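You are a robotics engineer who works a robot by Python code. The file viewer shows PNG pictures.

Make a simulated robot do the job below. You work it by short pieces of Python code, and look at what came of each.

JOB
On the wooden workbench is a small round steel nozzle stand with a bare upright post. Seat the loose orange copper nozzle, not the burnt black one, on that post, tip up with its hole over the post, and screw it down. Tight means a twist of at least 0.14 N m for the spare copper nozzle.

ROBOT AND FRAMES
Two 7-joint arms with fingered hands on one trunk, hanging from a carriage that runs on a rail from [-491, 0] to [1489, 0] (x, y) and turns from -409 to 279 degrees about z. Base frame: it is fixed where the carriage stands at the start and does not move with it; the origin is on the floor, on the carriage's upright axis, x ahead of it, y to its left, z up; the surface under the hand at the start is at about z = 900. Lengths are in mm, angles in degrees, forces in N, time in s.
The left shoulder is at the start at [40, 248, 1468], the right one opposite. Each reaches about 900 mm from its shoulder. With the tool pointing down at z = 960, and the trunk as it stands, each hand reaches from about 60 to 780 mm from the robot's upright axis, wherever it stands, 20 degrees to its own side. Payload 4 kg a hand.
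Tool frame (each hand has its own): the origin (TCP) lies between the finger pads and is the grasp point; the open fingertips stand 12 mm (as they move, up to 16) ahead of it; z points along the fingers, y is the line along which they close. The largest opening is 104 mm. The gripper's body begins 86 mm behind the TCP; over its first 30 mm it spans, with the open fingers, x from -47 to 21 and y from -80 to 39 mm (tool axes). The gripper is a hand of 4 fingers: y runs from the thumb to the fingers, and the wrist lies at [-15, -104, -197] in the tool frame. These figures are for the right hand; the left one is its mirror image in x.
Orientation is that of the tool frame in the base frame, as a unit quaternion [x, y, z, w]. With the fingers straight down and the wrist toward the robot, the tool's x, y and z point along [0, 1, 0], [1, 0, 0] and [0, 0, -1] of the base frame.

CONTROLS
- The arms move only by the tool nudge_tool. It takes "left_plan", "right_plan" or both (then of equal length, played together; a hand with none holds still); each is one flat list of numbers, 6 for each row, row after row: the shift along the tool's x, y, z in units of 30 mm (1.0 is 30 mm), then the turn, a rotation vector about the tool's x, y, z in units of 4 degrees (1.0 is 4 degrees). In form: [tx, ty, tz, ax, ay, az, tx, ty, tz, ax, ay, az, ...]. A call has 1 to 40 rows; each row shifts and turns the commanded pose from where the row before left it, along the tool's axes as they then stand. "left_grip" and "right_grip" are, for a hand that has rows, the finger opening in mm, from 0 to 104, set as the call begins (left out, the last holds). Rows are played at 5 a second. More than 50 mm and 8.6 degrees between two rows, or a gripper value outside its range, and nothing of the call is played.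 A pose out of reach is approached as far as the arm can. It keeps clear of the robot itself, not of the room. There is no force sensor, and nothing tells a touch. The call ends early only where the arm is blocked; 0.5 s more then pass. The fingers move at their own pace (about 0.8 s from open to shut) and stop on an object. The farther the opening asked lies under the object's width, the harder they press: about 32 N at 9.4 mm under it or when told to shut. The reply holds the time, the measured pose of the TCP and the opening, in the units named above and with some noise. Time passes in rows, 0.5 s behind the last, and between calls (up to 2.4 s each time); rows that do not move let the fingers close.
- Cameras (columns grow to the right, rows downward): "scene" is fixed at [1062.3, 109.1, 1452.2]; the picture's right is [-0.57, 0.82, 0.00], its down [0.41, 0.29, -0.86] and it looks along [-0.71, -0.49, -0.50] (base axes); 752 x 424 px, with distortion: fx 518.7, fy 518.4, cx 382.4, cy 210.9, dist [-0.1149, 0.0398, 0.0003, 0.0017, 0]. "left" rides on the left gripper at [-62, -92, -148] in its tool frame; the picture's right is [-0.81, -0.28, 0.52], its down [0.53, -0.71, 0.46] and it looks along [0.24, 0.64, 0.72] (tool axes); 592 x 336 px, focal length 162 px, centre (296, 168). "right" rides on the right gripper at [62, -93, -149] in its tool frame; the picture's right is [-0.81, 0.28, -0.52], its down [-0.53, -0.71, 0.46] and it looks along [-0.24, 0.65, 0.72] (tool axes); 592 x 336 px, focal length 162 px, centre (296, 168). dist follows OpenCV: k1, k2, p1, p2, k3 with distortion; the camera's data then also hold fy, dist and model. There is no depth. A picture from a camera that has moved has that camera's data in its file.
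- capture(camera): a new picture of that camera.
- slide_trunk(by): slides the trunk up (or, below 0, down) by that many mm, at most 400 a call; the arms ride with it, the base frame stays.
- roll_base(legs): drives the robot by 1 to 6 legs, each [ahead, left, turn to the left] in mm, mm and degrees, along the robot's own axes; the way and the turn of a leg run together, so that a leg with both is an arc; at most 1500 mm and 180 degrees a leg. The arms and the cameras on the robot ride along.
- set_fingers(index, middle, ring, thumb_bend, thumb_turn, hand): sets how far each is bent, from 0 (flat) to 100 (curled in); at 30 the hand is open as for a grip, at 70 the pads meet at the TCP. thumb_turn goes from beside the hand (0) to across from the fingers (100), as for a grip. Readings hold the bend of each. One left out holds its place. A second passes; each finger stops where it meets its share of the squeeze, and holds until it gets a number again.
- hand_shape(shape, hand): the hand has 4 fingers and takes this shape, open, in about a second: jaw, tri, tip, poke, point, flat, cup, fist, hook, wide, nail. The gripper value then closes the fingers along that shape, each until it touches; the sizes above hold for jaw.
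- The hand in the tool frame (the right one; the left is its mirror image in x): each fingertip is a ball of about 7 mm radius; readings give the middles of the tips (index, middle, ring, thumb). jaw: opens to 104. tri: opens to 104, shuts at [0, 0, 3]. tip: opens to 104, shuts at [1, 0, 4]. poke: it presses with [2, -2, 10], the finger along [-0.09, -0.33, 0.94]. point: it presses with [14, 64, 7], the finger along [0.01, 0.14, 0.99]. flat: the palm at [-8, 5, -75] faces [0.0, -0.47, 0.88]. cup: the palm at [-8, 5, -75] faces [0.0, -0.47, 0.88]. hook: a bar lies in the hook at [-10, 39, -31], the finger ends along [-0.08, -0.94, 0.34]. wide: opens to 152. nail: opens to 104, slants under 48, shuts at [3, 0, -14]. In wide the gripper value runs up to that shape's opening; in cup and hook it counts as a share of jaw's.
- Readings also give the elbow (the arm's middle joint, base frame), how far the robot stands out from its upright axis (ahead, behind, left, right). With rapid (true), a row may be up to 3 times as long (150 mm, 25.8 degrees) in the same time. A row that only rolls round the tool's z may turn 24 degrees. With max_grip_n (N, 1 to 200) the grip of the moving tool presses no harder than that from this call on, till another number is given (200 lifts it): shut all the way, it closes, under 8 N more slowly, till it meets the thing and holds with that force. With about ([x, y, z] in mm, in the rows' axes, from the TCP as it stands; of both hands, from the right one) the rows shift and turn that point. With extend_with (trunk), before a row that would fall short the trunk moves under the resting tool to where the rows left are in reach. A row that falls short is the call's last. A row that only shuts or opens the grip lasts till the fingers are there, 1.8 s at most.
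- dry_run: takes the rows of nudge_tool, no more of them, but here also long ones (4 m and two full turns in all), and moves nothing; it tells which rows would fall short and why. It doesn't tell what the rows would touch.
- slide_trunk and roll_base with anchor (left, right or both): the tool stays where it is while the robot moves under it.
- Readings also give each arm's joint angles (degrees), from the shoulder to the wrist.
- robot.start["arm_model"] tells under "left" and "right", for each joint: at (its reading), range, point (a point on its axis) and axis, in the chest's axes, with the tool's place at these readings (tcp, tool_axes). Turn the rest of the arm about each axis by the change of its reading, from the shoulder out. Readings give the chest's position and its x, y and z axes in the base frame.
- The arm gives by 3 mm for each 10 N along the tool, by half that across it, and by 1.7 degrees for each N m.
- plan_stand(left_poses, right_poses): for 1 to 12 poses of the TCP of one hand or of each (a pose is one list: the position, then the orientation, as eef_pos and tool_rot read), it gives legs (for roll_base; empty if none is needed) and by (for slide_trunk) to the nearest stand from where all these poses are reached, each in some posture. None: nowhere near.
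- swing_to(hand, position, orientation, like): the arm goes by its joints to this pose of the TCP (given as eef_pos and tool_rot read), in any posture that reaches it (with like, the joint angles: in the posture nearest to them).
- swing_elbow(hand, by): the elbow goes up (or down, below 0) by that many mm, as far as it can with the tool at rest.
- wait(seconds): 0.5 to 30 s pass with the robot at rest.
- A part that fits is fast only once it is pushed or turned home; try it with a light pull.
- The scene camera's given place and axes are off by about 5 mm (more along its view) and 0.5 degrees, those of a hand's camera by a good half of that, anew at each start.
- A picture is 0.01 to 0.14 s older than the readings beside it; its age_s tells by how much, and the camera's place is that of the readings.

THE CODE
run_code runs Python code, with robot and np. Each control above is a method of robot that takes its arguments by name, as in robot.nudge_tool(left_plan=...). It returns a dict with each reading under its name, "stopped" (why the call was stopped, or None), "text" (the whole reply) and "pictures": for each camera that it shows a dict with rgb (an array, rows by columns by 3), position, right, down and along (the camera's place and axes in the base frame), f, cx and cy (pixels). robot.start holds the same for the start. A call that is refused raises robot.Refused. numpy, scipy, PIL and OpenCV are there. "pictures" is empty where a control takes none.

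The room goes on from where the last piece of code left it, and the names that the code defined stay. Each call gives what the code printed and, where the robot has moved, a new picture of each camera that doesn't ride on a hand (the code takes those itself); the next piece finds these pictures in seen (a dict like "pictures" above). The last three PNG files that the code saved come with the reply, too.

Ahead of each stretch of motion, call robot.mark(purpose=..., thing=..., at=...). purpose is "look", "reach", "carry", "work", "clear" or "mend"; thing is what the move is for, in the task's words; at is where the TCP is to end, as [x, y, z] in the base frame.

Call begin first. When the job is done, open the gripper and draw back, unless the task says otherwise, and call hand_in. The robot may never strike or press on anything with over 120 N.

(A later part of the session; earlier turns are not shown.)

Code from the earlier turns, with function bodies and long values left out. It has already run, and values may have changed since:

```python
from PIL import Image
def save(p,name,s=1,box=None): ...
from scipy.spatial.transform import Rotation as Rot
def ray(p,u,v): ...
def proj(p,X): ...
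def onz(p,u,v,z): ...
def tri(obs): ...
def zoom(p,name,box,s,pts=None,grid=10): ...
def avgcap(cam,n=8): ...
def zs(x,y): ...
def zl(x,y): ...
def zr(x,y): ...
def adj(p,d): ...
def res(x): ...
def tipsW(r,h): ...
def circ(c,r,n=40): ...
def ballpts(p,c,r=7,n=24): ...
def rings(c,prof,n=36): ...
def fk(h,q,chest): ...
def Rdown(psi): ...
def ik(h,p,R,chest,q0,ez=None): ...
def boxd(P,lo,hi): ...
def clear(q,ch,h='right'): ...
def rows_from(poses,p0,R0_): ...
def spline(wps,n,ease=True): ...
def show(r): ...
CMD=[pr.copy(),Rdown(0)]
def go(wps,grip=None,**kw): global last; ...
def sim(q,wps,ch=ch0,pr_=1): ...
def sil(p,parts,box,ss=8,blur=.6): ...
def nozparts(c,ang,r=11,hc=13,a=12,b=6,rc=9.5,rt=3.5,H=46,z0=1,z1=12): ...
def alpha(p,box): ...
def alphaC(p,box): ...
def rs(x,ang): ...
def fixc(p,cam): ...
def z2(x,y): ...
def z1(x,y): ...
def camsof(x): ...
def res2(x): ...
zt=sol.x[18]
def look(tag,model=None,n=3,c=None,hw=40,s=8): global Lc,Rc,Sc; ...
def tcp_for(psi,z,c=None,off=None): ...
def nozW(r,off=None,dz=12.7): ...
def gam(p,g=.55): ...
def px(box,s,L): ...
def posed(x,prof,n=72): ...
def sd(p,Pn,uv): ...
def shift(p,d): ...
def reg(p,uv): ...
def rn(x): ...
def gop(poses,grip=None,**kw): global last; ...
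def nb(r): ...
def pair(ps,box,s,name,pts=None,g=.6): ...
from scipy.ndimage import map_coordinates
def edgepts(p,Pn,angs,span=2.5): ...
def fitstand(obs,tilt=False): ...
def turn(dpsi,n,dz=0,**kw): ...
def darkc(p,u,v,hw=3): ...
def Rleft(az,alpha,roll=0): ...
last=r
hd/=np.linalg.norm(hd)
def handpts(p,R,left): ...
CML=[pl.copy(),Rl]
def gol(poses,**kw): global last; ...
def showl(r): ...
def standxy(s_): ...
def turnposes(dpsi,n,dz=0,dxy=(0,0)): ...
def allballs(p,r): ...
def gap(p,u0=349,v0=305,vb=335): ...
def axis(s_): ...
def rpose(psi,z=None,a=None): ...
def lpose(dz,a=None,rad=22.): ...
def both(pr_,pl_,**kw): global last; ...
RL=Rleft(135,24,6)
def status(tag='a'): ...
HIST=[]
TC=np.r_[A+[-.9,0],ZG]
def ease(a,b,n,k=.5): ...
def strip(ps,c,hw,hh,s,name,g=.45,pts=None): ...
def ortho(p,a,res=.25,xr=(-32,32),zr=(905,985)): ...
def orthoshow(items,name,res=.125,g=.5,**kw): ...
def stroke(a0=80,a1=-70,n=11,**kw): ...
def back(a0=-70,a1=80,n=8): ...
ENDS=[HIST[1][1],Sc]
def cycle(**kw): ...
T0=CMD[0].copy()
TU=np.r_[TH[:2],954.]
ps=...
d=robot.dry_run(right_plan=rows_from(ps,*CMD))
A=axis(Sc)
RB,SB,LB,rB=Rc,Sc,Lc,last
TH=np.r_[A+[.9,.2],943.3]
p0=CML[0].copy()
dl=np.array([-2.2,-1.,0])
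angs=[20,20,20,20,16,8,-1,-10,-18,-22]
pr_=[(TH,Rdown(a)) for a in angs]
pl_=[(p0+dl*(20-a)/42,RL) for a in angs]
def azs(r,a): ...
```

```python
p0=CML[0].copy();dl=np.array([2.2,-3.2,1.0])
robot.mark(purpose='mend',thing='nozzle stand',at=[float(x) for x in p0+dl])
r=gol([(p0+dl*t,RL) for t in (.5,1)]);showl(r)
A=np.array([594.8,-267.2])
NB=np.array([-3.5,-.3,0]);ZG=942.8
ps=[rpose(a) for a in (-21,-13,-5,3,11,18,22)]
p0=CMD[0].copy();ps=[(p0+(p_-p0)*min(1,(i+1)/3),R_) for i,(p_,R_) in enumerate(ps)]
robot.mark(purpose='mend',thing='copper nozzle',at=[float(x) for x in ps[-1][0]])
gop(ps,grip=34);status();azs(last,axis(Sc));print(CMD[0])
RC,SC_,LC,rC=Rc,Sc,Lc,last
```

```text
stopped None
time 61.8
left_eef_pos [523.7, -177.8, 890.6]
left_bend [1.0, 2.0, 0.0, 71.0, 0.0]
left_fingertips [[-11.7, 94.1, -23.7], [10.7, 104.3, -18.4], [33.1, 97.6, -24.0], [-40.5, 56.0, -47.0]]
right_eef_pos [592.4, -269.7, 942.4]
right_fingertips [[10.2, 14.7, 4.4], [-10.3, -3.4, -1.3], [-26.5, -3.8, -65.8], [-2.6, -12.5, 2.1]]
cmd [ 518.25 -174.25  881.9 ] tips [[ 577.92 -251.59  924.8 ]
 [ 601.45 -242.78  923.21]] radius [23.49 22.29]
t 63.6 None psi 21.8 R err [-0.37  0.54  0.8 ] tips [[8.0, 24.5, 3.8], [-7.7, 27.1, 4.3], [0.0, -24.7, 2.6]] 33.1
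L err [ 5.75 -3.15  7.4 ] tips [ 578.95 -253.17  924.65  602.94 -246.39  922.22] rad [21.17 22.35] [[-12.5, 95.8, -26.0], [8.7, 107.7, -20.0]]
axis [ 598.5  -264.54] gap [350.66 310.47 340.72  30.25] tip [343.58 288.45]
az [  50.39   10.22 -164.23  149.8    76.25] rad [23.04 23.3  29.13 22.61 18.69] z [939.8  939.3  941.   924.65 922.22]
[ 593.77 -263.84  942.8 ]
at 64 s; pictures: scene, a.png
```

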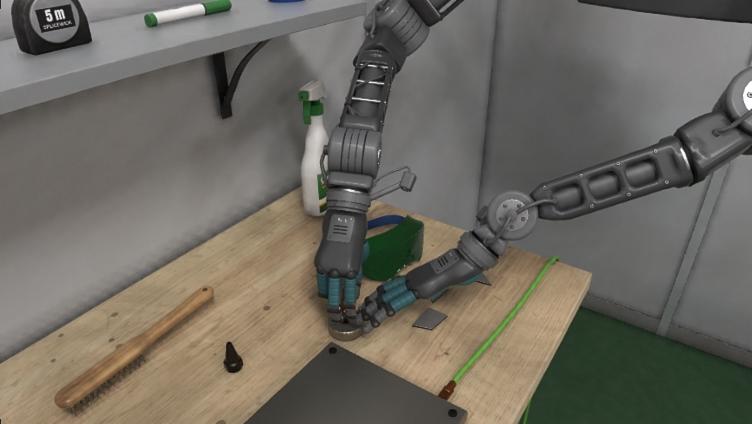

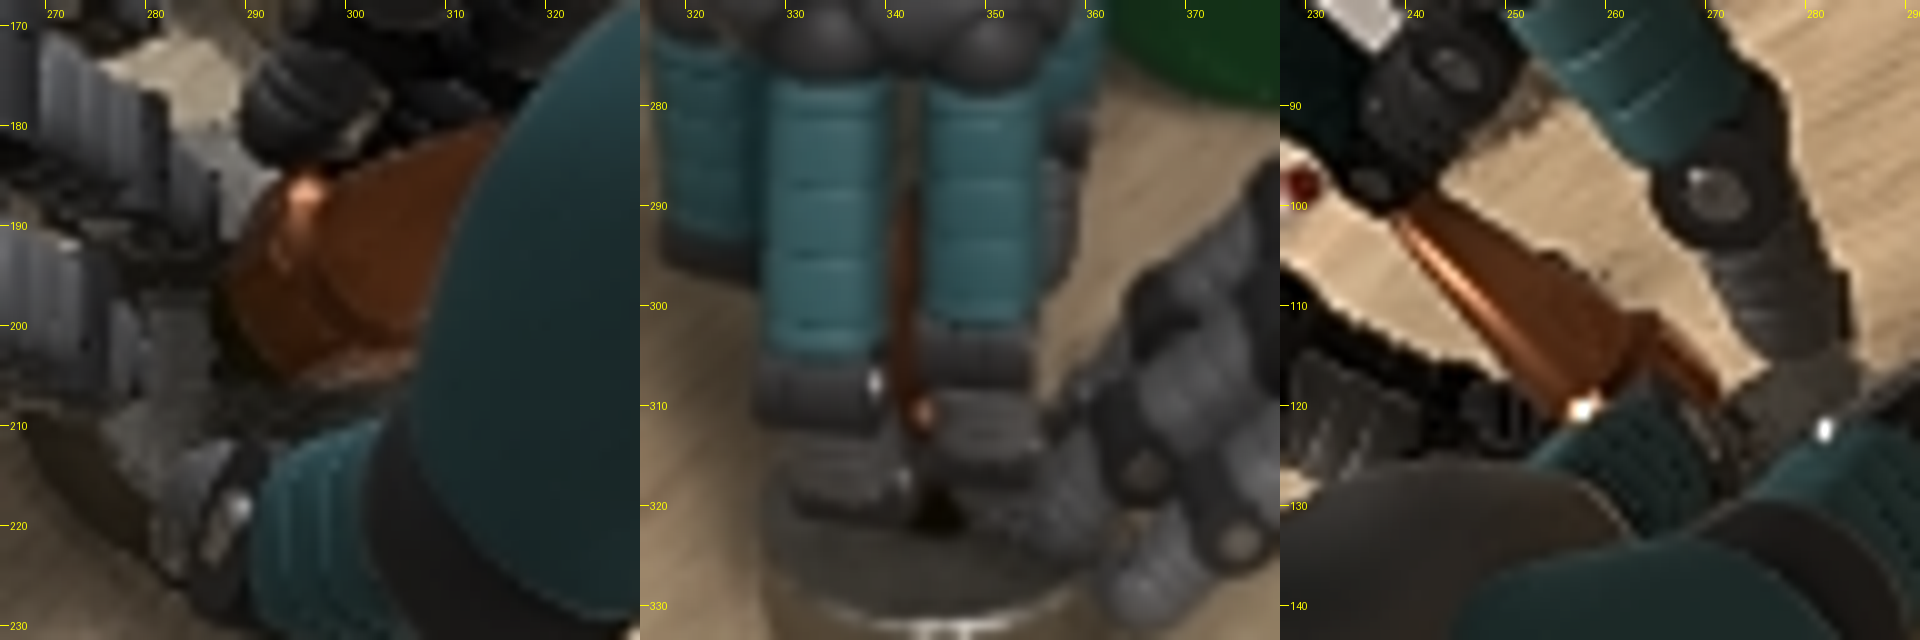

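```python
for it in range(3):
    P=np.r_[axis(SC_),zt] if it else np.array([602,-268.5,zt]);print(P)
A=axis(SC_);P=np.r_[A,zt];azs(rC,A)
def hexpts(a,ang,R=13.5,z0=931.5,z1=941.5):
    t=np.radians(ang+60*np.arange(6));V=np.c_[a[0]+R*np.cos(t),a[1]+R*np.sin(t)]
    return np.array([[*v,z] for v in V for z in np.linspace(z0,z1,6)])
M=rings(P,[(27.5,.5),(27.5,17.5),(3.6,76.3)],30)
zoom(gam(SC_,.5),'s.png',(318,278,382,348),14,proj(SC_,M),grid=5)
zoom(gam(RC,.45),'r.png',(258,166,326,234),14,proj(RC,M),grid=5)
zoom(gam(LC,.45),'l.png',(228,88,300,136),14,proj(LC,M),grid=5)
```

```text
[ 602.   -268.5   898.92]
[ 604.24 -266.08  898.92]
[ 604.45 -265.93  898.92]
az [  65.45   18.   -169.11  153.42   94.41] rad [21.04 17.85 34.61 28.51 19.59] z [939.8  939.3  941.   924.65 922.22]
at 64 s; pictures: s.png, r.png, l.png
```

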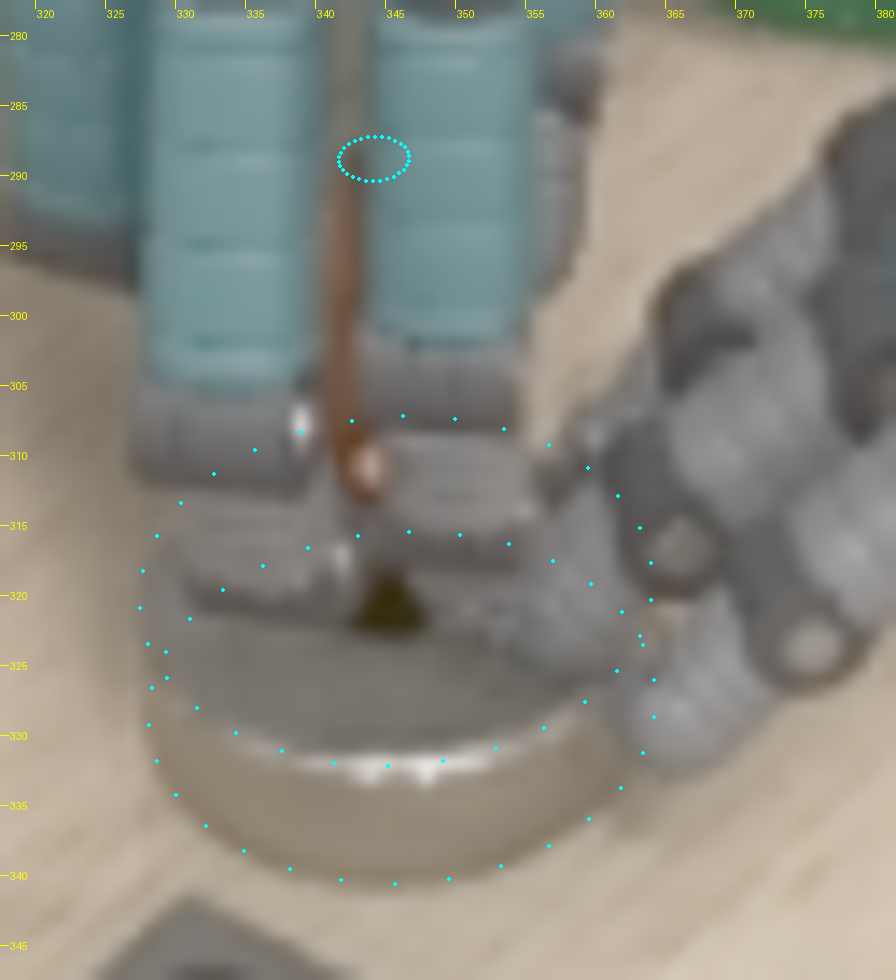

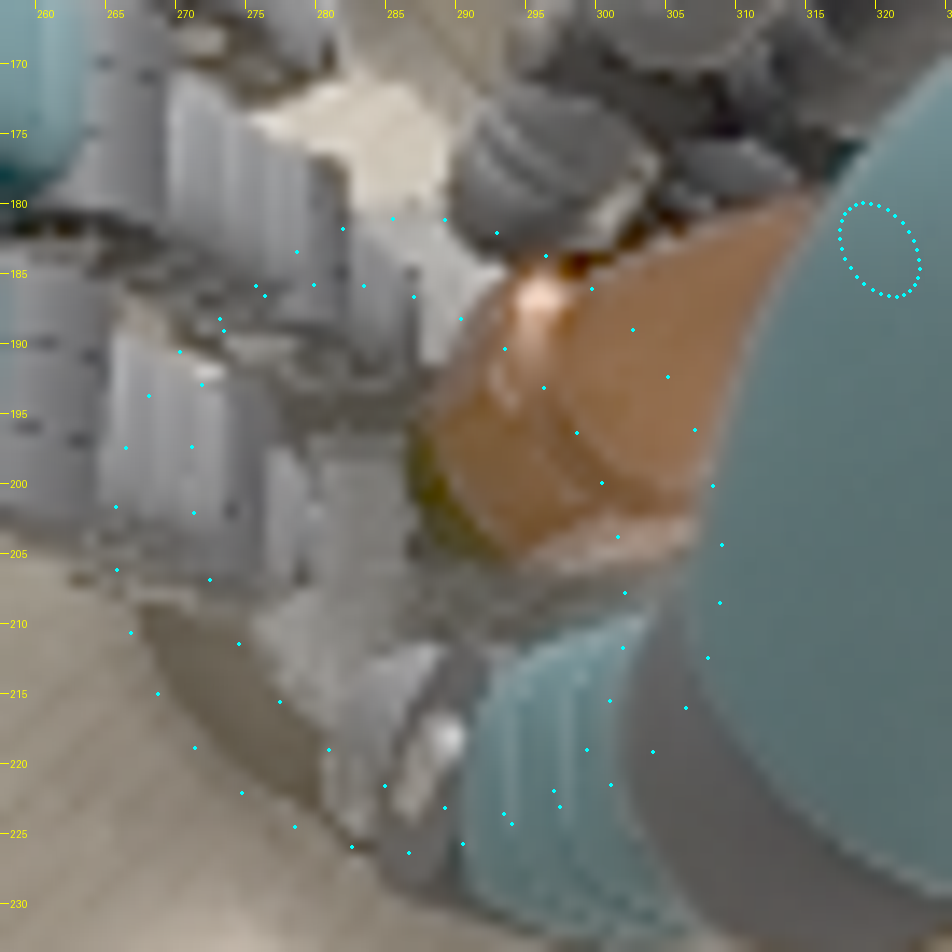

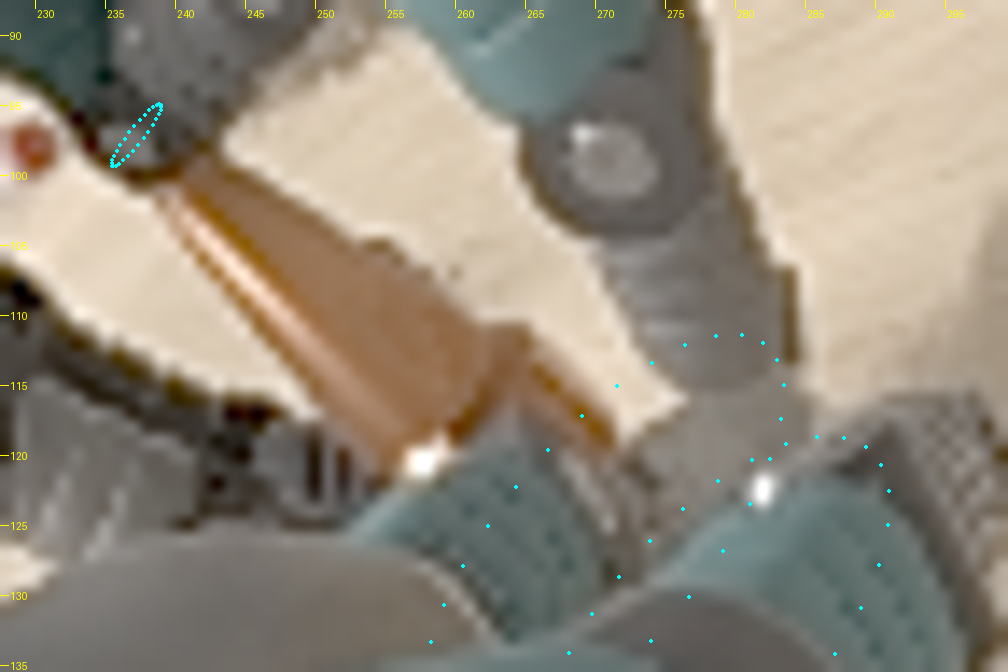

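```python
A=np.array([604.4,-266.0]);P=np.r_[A,zt]
lw=[(521.5,-176,887),(524.5,-177,893),(528,-176.2,895.5),(*(A+[-73.9,90.4]),894),(*(A+[-74,90.6]),888.5),(*(A+[-76.2,93.6]),884.5),(*(A+[-78.2,96.1]),881.5)]
pl_=[(np.array(w_),RL) for w_ in lw]
p0=CMD[0].copy();p1=rpose(14)[0]
pr_=[(p0+(p1-p0)*t,Rdown(22-8*u)) for t,u in ((.15,.5),(.45,.9),(.75,1),(.95,1),(1,1),(1,1),(1,1))]
robot.mark(purpose='mend',thing='nozzle stand',at=[float(x) for x in lw[-1]])
both(pr_,pl_);status();P=np.r_[axis(Sc),zt];A=axis(Sc);azs(last,A)
RD,SD,LD,rD=Rc,Sc,Lc,last
def intool(r,a):
    R=Rot.from_quat(r['right_tool_rot']).as_matrix();return R.T@(np.r_[a,938]-r['right_eef_pos'])
print(A,intool(last,A))
```

```text
t 66.4 None psi 14.4 R err [ 1.16 -0.37 -0.2 ] tips [[8.0, 24.5, 3.8], [-8.3, 24.3, 4.3], [0.0, -24.7, 2.6]] 32.1
L err [ 1.9 -6.6  7.6] tips [ 582.83 -252.55  923.74  606.43 -245.92  923.36] rad [25.42 20.18] [[-10.8, 96.0, -25.4], [10.5, 107.5, -21.5]]
axis [ 602.82 -267.14] gap [347.   308.36 340.27  31.91] tip [349.89 288.52]
az [  37.08    4.58 -174.99  143.93   80.38] rad [29.96 27.84 21.85 24.76 21.5 ] z [938.78 938.26 940.03 923.74 923.36]
[ 602.84 -267.12] [-3.56 -3.14  4.6 ]
at 66 s; pictures: scene, a.png
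```

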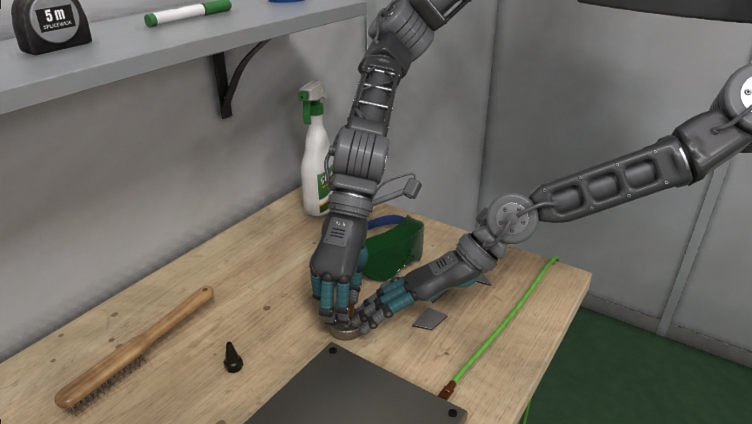

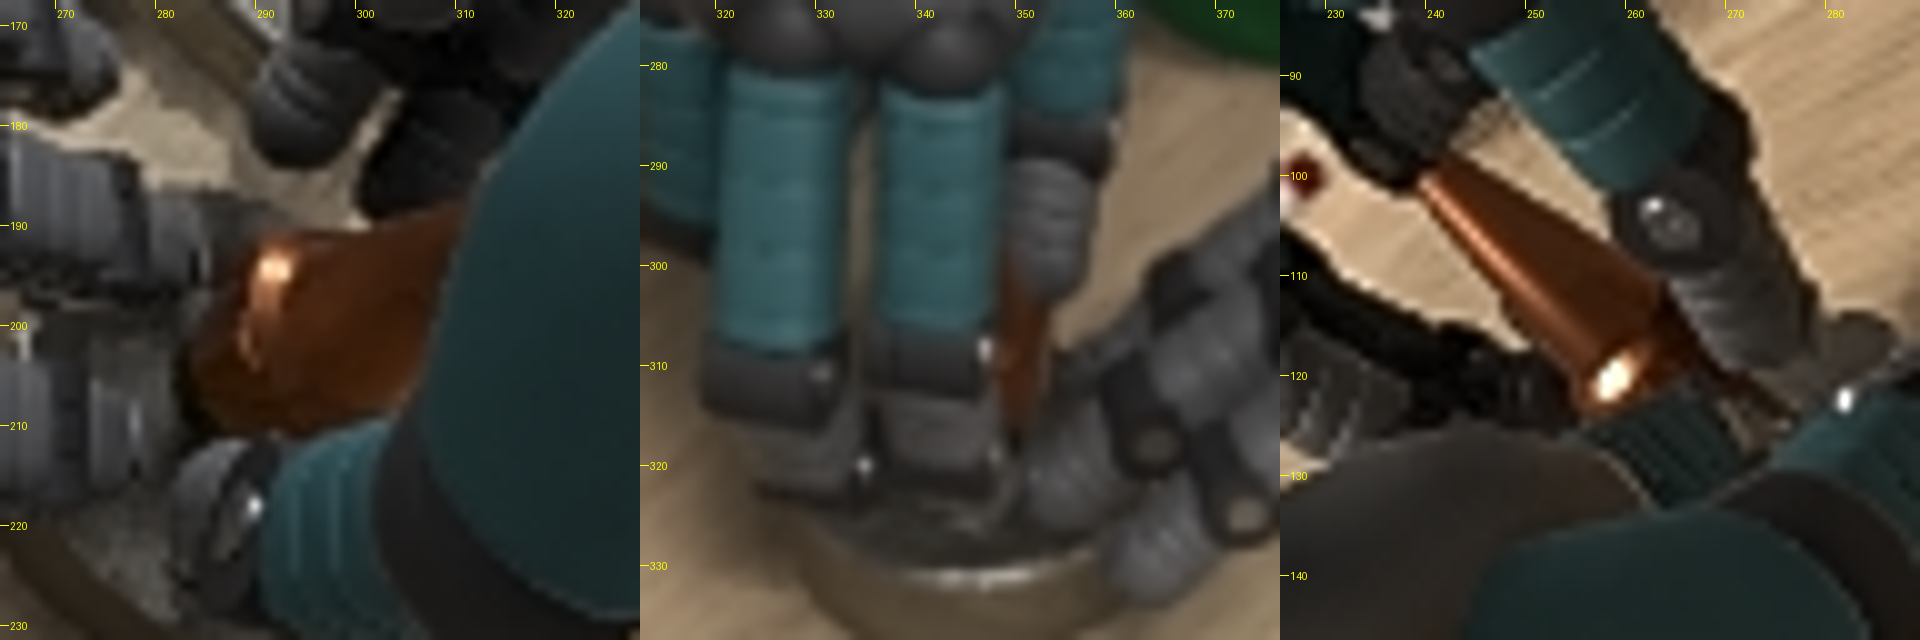

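```python
p1=CMD[0]+Rdown(14)@np.array([0,-3.2,0])
robot.mark(purpose='work',thing='copper nozzle',at=[float(x) for x in p1])
gop([(p1,Rdown(14))]*3,grip=10,max_grip_n=30);status();A=axis(Sc);P=np.r_[A,zt];azs(last,A);print(A,intool(last,A))
RE,SE,LE,rE=Rc,Sc,Lc,last
```

```text
t 67.5 None psi 14.2 R err [ 0.06  1.21 -1.5 ] tips [[8.7, 11.5, 3.1], [-8.1, 17.0, 3.9], [-1.3, -12.7, 2.1]] 15.0
L err [ 1.9 -6.5  8. ] tips [ 581.64 -253.37  924.13  607.12 -244.67  923.22] rad [25.27 22.86] [[-12.6, 95.9, -25.2], [11.4, 107.2, -20.5]]
axis [ 602.95 -267.27] gap [352.54 307.44 339.1   31.66] tip [352.18 285.4 ]
az [ 67.36   5.26 176.78 146.89  79.55] rad [17.81 16.38 14.17 25.44 22.98] z [938.2  937.37 939.21 924.13 923.22]
[ 602.95 -267.27] [-5.55  0.82  3.29]
at 68 s; pictures: scene, a.png
```

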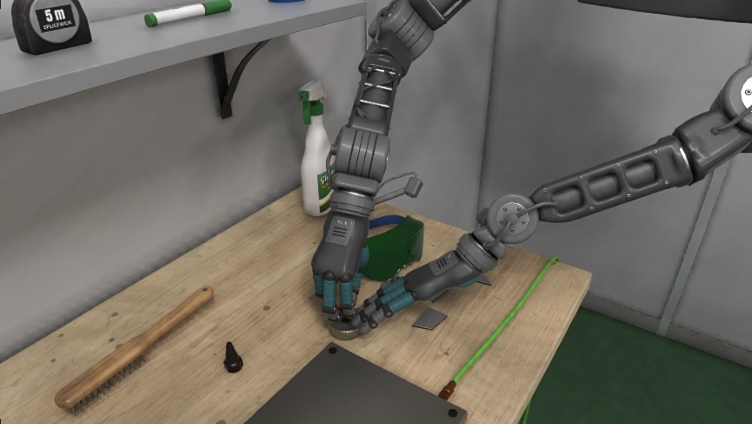

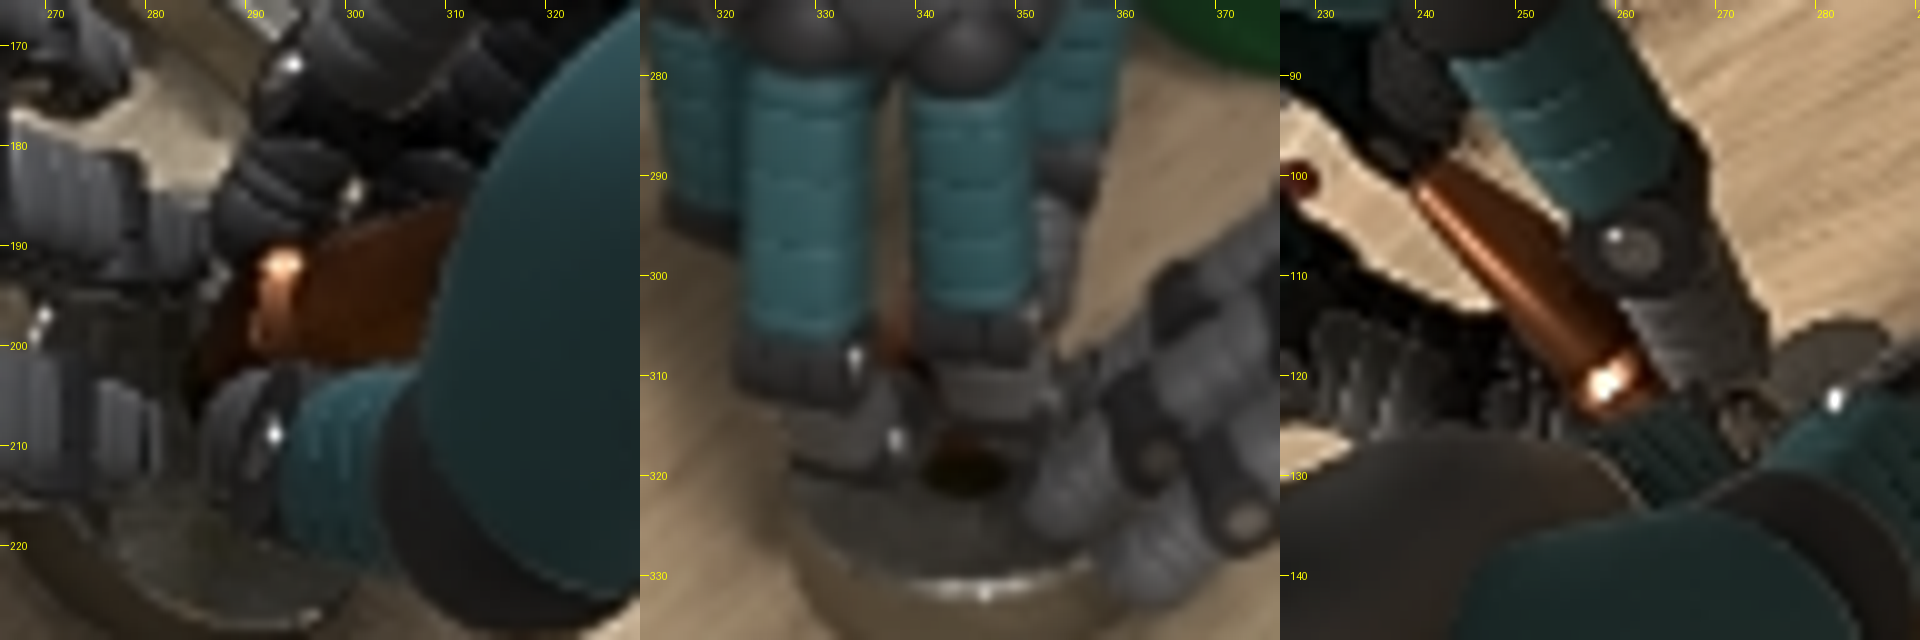

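```python
NB=np.array([-5,1.2,0])
ps=turnposes(-24,3)
robot.mark(purpose='work',thing='copper nozzle',at=[float(x) for x in ps[-1][0]])
gop(ps);status();A=axis(Sc);P=np.r_[A,zt];azs(last,A);print(A,intool(last,A))
RF,SF,LF,rF=Rc,Sc,Lc,last
print(np.degrees(Rot.from_matrix(Rot.from_quat(rE['left_tool_rot']).as_matrix()@RL.T).as_rotvec()),np.degrees(Rot.from_matrix(Rot.from_quat(rF['left_tool_rot']).as_matrix()@RL.T).as_rotvec()))
orthoshow([(RC,np.array([604.4,-266.])),(RD,axis(SD)),(RE,axis(SE)),(RF,A),(SF,A)],'s.png',res=.12,xr=(-22,22),zr=(895,975),g=.42)
```

```text
t 68.6 None psi -9.8 R err [-1.2   0.03  0.1 ] tips [[9.5, 9.8, 2.8], [-8.6, 18.0, 3.9], [-3.9, -15.0, 2.1]] 14.2
L err [ 3.6 -5.9  8.1] tips [ 584.45 -252.24  923.47  609.18 -242.56  922.55] rad [23.84 25.49] [[-11.9, 96.1, -24.5], [12.2, 106.3, -19.9]]
axis [ 602.77 -267.79] gap [345.31 308.87 340.15  31.28] tip [343.91 287.61]
az [ 51.67 -23.1  167.09 139.67  75.74] rad [16.3  16.42 17.04 24.03 26.03] z [940.15 939.02 940.75 923.47 922.55]
[ 602.77 -267.79] [-4.83  2.01  4.89]
[-1.96 -1.73 -0.5 ] [-1.87 -1.69 -0.24]
at 69 s; pictures: scene, a.png, s.png
```

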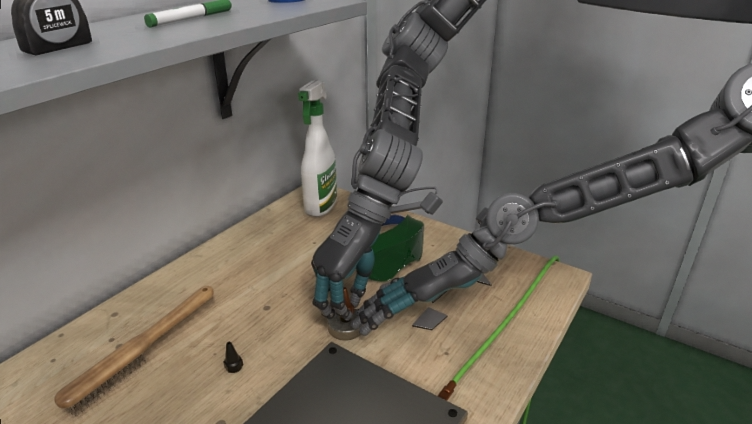

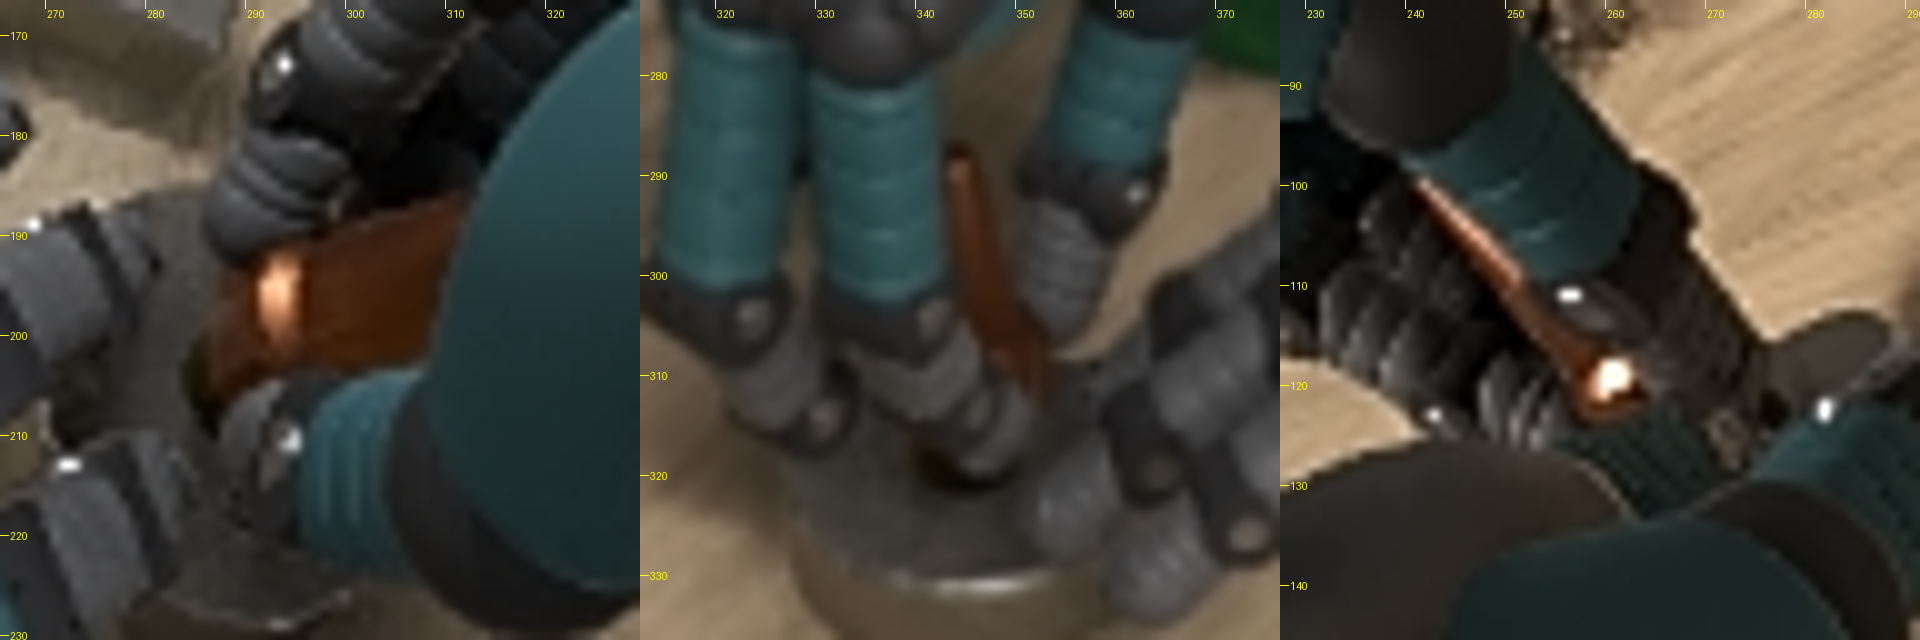

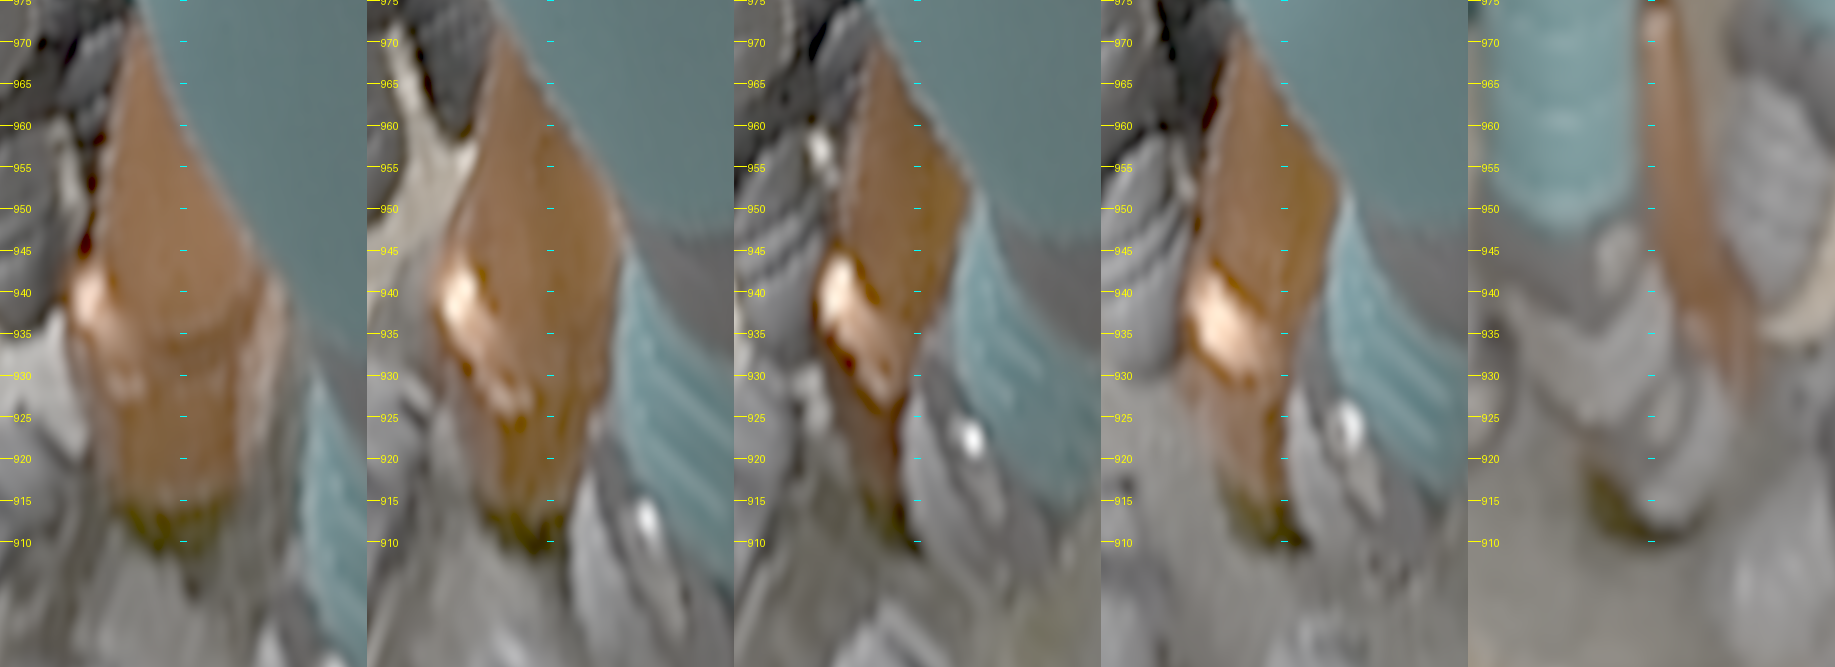

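```python
ps=turnposes(-22,3)
robot.mark(purpose='work',thing='copper nozzle',at=[float(x) for x in ps[-1][0]])
gop(ps);status();A=axis(Sc);P=np.r_[A,zt];azs(last,A);print(A,intool(last,A))
RG,SG,LG,rG=Rc,Sc,Lc,last
print(np.degrees(Rot.from_matrix(Rot.from_quat(rG['left_tool_rot']).as_matrix()@RL.T).as_rotvec()))
orthoshow([(RD,axis(SD)),(RE,axis(SE)),(RF,axis(SF)),(RG,A),(SG,A)],'s.png',res=.12,xr=(-22,22),zr=(895,975),g=.42)
```

```text
t 69.7 None psi -31.3 R err [-0.95  1.29  0.  ] tips [[7.6, 10.4, 3.1], [-9.6, 18.2, 4.8], [-4.2, -15.0, 3.1]] 15.1
L err [ 5.1 -6.   8.9] tips [ 586.07 -250.1   923.05  610.7  -242.65  923.  ] rad [24.33 26.36] [[-10.8, 94.5, -22.9], [11.7, 106.4, -19.1]]
axis [ 601.65 -268.51] gap [345.27 308.87 339.56  30.69] tip [343.71 287.35]
az [ 27.77 -40.43 139.31 130.25  70.72] rad [16.96 16.72 16.92 24.12 27.4 ] z [939.78 938.04 939.61 923.05 923.  ]
[ 601.65 -268.51] [-6.96  1.69  4.78]
[-2.06 -1.89  0.01]
at 70 s; pictures: scene, a.png, s.png
```

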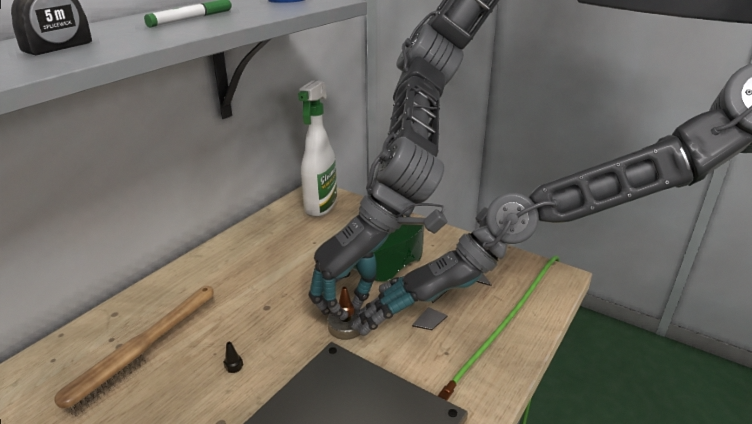

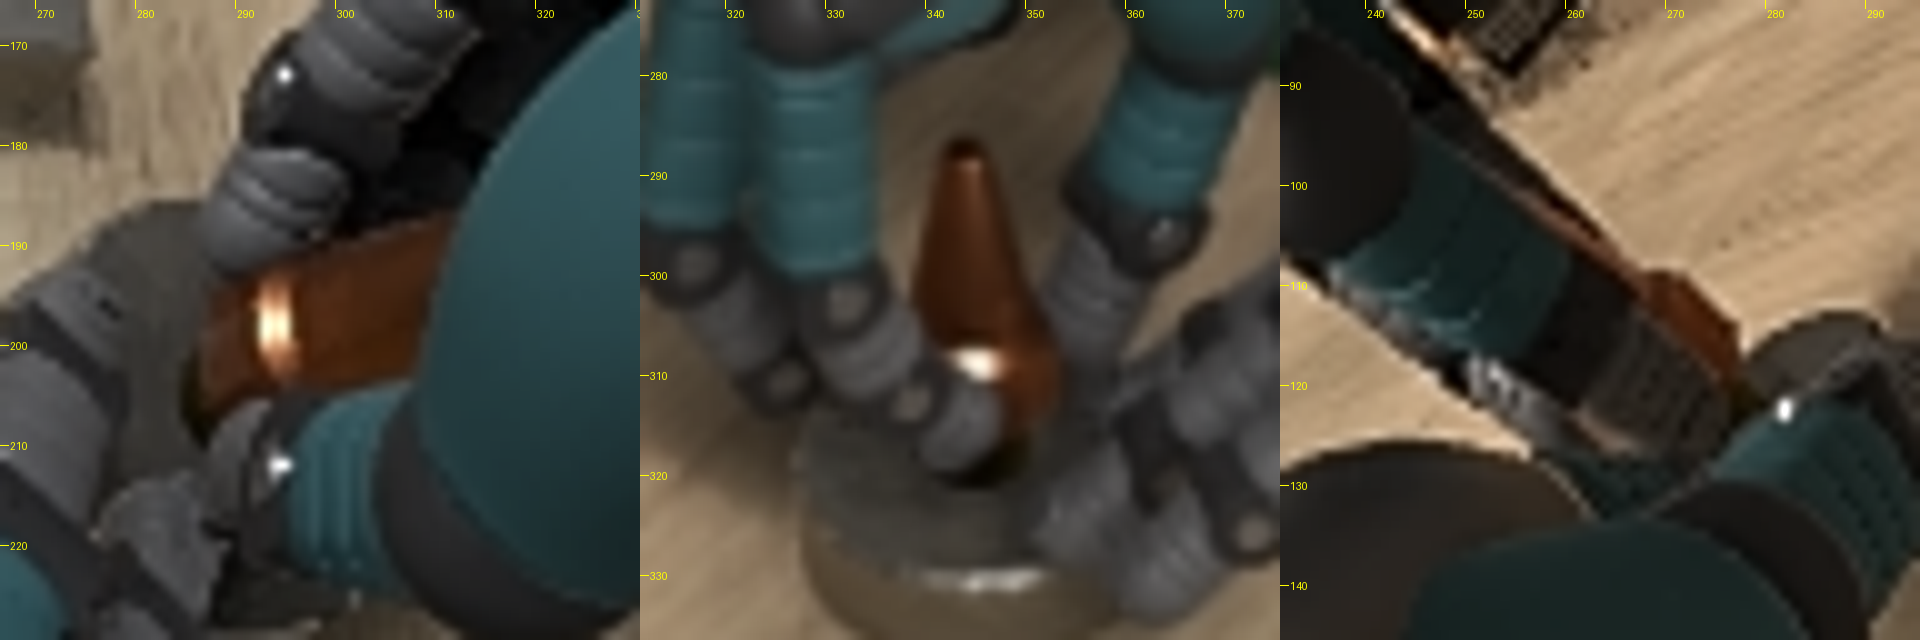

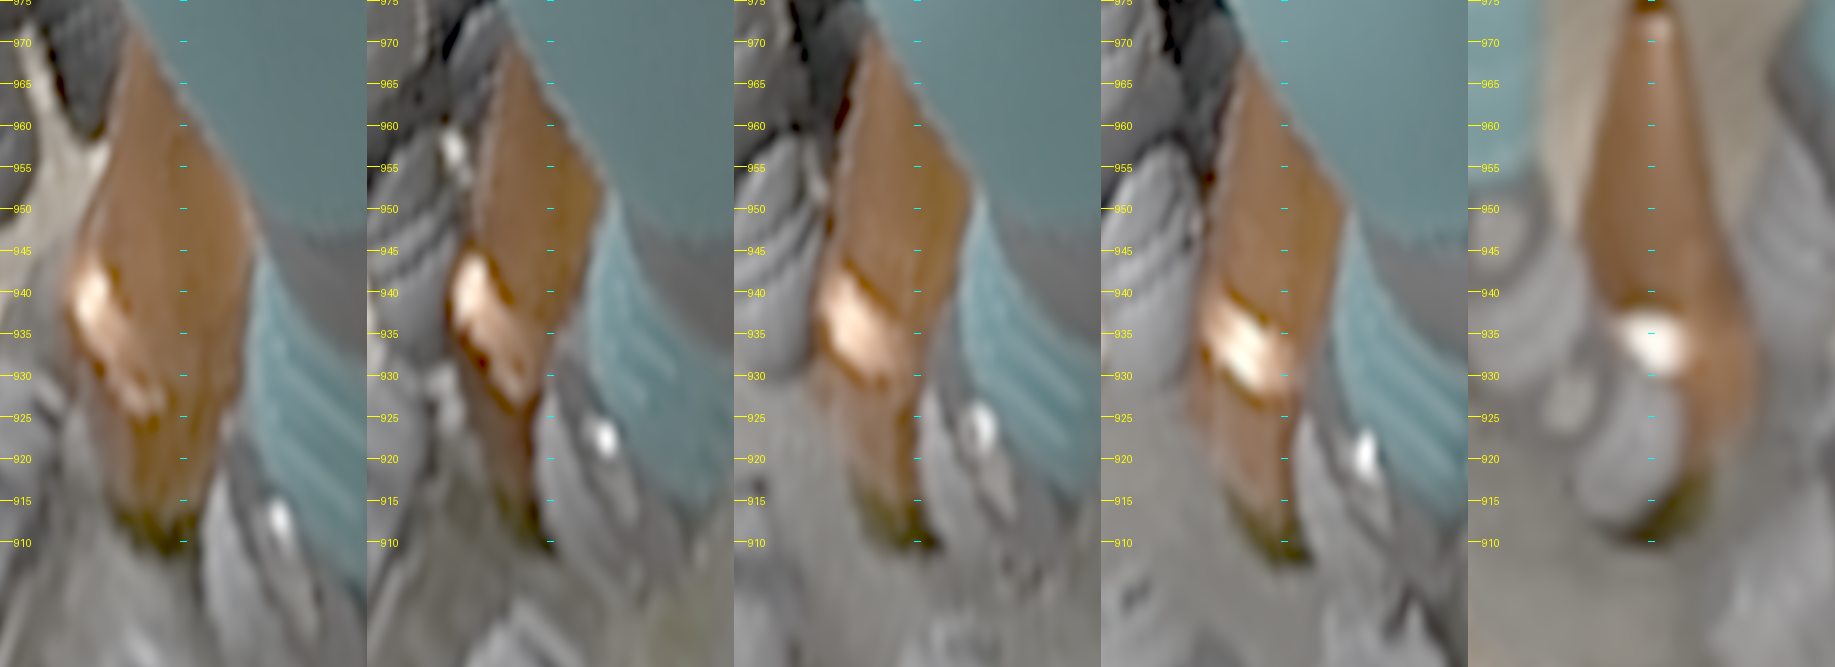

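```python
A=np.array([602.2,-268.]);P=np.r_[A,zt];NB=np.array([-5,1.0,0]);ZG=944.
ps=[rpose(a) for a in (-31,-25,-17,-9,-1,7,12)]
p0=CMD[0].copy();ps=[(p_+(p0-ps[0][0])*max(0,1-(i+1)/3),R_) for i,(p_,R_) in enumerate(ps)]
robot.mark(purpose='reach',thing='copper nozzle',at=[float(x) for x in ps[-1][0]])
gop(ps,grip=32);status();A=axis(Sc);P=np.r_[A,zt];A=axis(Sc);azs(last,A);print(A,intool(last,A))
RH,SH,LH,rH=Rc,Sc,Lc,last
def topview(items,name,z=936,res=.1,hw=22,g=.42):
    o=[]
    for p_,a in items:
        xs=np.arange(-hw,hw,res);X,Y=np.meshgrid(xs,-xs)
        uv=proj(p_,np.c_[a[0]+X.ravel(),a[1]+Y.ravel(),np.full(X.size,z)])
        im=np.stack([map_coordinates(p_['rgbf'][...,k],[uv[:,1],uv[:,0]],order=3).reshape(X.shape) for k in range(3)],-1)
        o.append((np.clip(im/255,0,1)**g*255).astype(np.uint8))
    Image.fromarray(np.hstack(o)).save(name)
orthoshow([(RD,axis(SD)),(RG,axis(SG)),(RH,A),(LD,axis(SD)),(LH,A)],'s.png',res=.12,xr=(-22,22),zr=(895,975),g=.42)
```

```text
t 72.3 None psi 11.8 R err [-0.38 -0.78 -0.3 ] tips [[9.5, 23.1, 2.9], [-9.5, 23.1, 3.9], [1.2, -24.0, 3.2]] 33.1
L err [ 5.2 -5.6  7.7] tips [ 586.17 -251.73  924.22  610.18 -242.41  920.71] rad [22.84 26.8 ] [[-12.1, 96.1, -25.6], [10.9, 105.9, -18.5]]
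axis [ 601.29 -268.56] gap [347.07 307.49 339.3   31.81] tip [351.69 285.99]
az [ 43.96  -0.28 178.29 131.96  71.29] rad [26.63 23.05 25.26 22.65 27.62] z [940.86 939.87 940.43 924.22 920.71]
[ 601.32 -268.57] [-4.69  0.56  5.7 ]
at 72 s; pictures: scene, a.png, s.png
```

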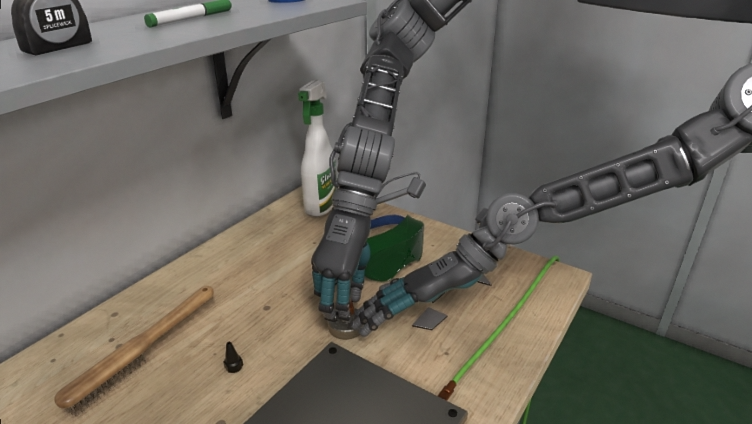

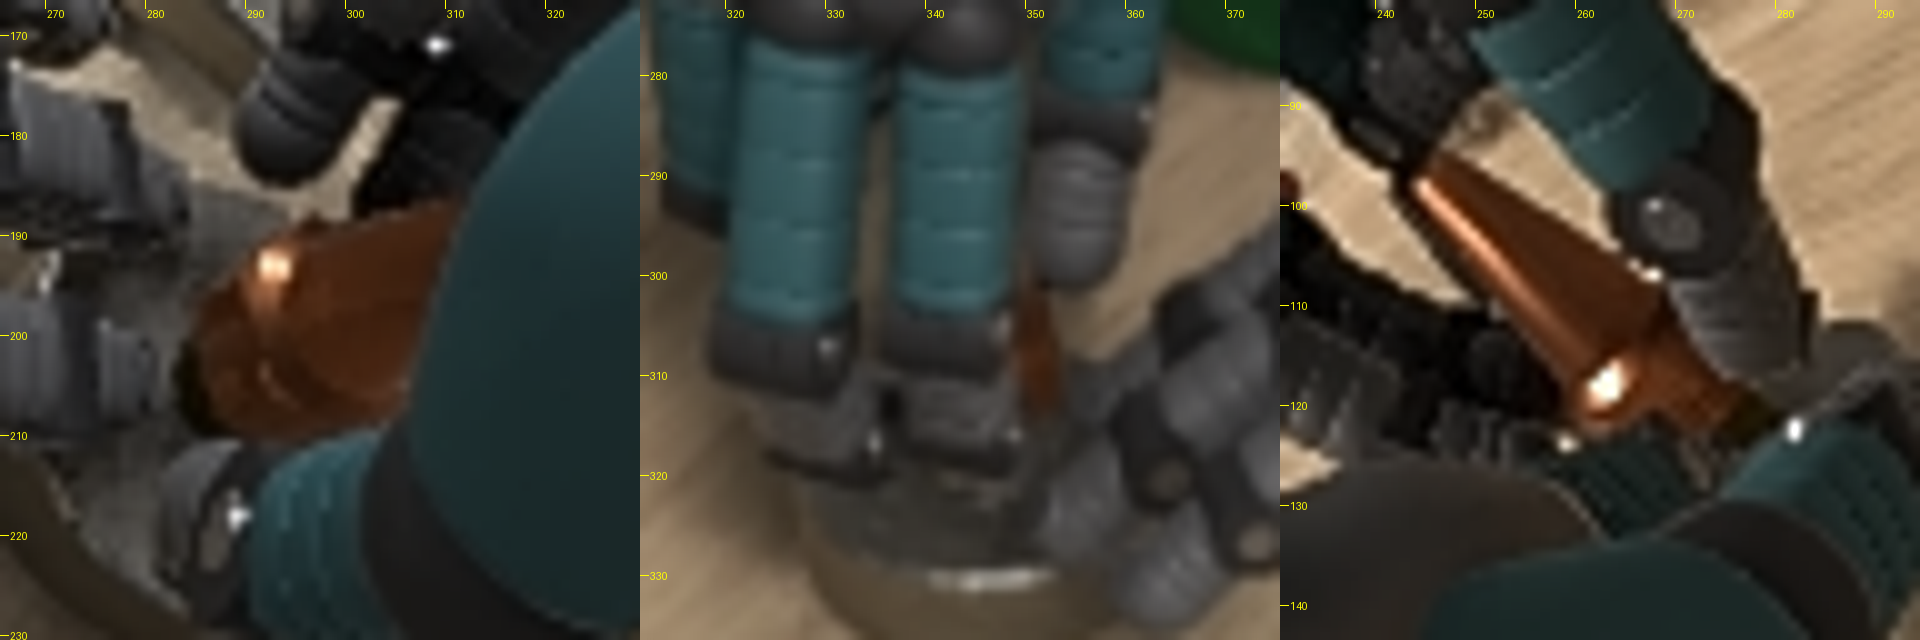

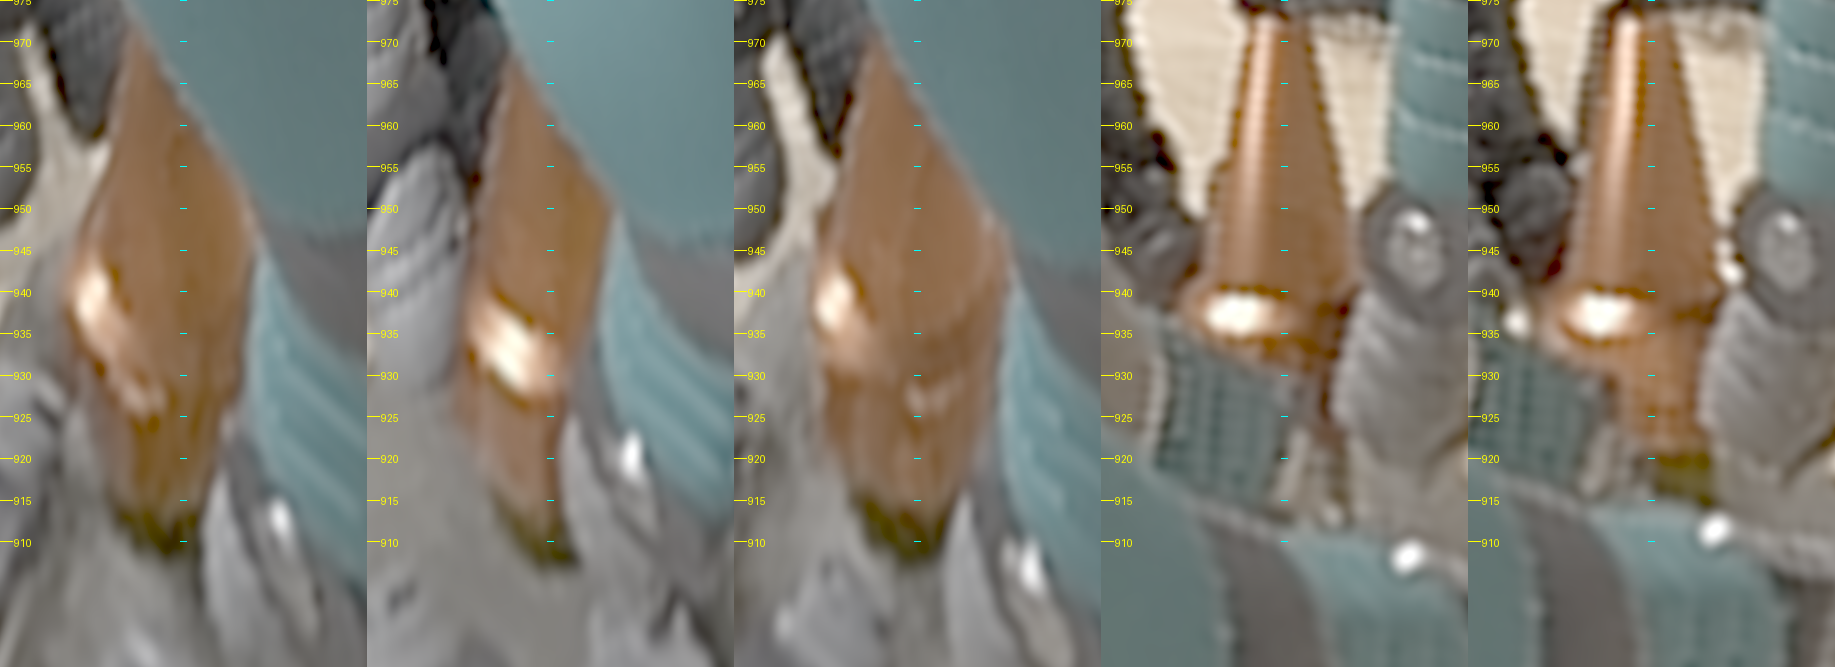

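```python
p0=CMD[0]+Rdown(12)@np.array([.5,-.3,0]);R_=Rdown(12);q0_=CML[0].copy()
pr_=[(p0+[0,0,dz],R_) for dz in (0,0,0,-1.5,-3.5,-5.5,-6.5)]
pl_=[(q0_+d_,RL) for d_ in ([0,0,0],[0,0,0],[.5,-1.5,3],[-.5,-3.6,4],[-1.8,-3.8,2],[-3,-2.8,0],[-3.8,-2,-1.5])]
robot.mark(purpose='work',thing='copper nozzle',at=[float(x) for x in pr_[-1][0]])
both(pr_,pl_,right_grip=7.5,max_grip_n=32);status();A=axis(Sc);P=np.r_[A,zt];A=axis(Sc);azs(last,A);print(A,intool(last,A))
RI,SI,LI,rI=Rc,Sc,Lc,last
```

```text
t 74.6 None psi 11.8 R err [-0.58  0.79  4.1 ] tips [[8.1, 9.5, 2.0], [-8.3, 14.7, 4.4], [0.2, -14.4, 2.4]] 15.1
L err [ 5.4 -4.9  9.4] tips [ 584.37 -251.7   923.5   608.25 -242.72  923.12] rad [23.91 26.77] [[-10.9, 96.3, -24.1], [12.0, 106.8, -20.1]]
axis [ 601.13 -268.66] gap [351.53 310.14 338.25  28.11] tip [351.24 284.13]
az [ 70.76   5.72 166.65 134.67  74.66] rad [17.39 14.25 16.5  23.84 26.89] z [939.65 937.32 939.1  923.5  923.12]
[ 601.13 -268.65] [-6.8   0.53  3.62]
at 75 s; pictures: scene, a.png
```

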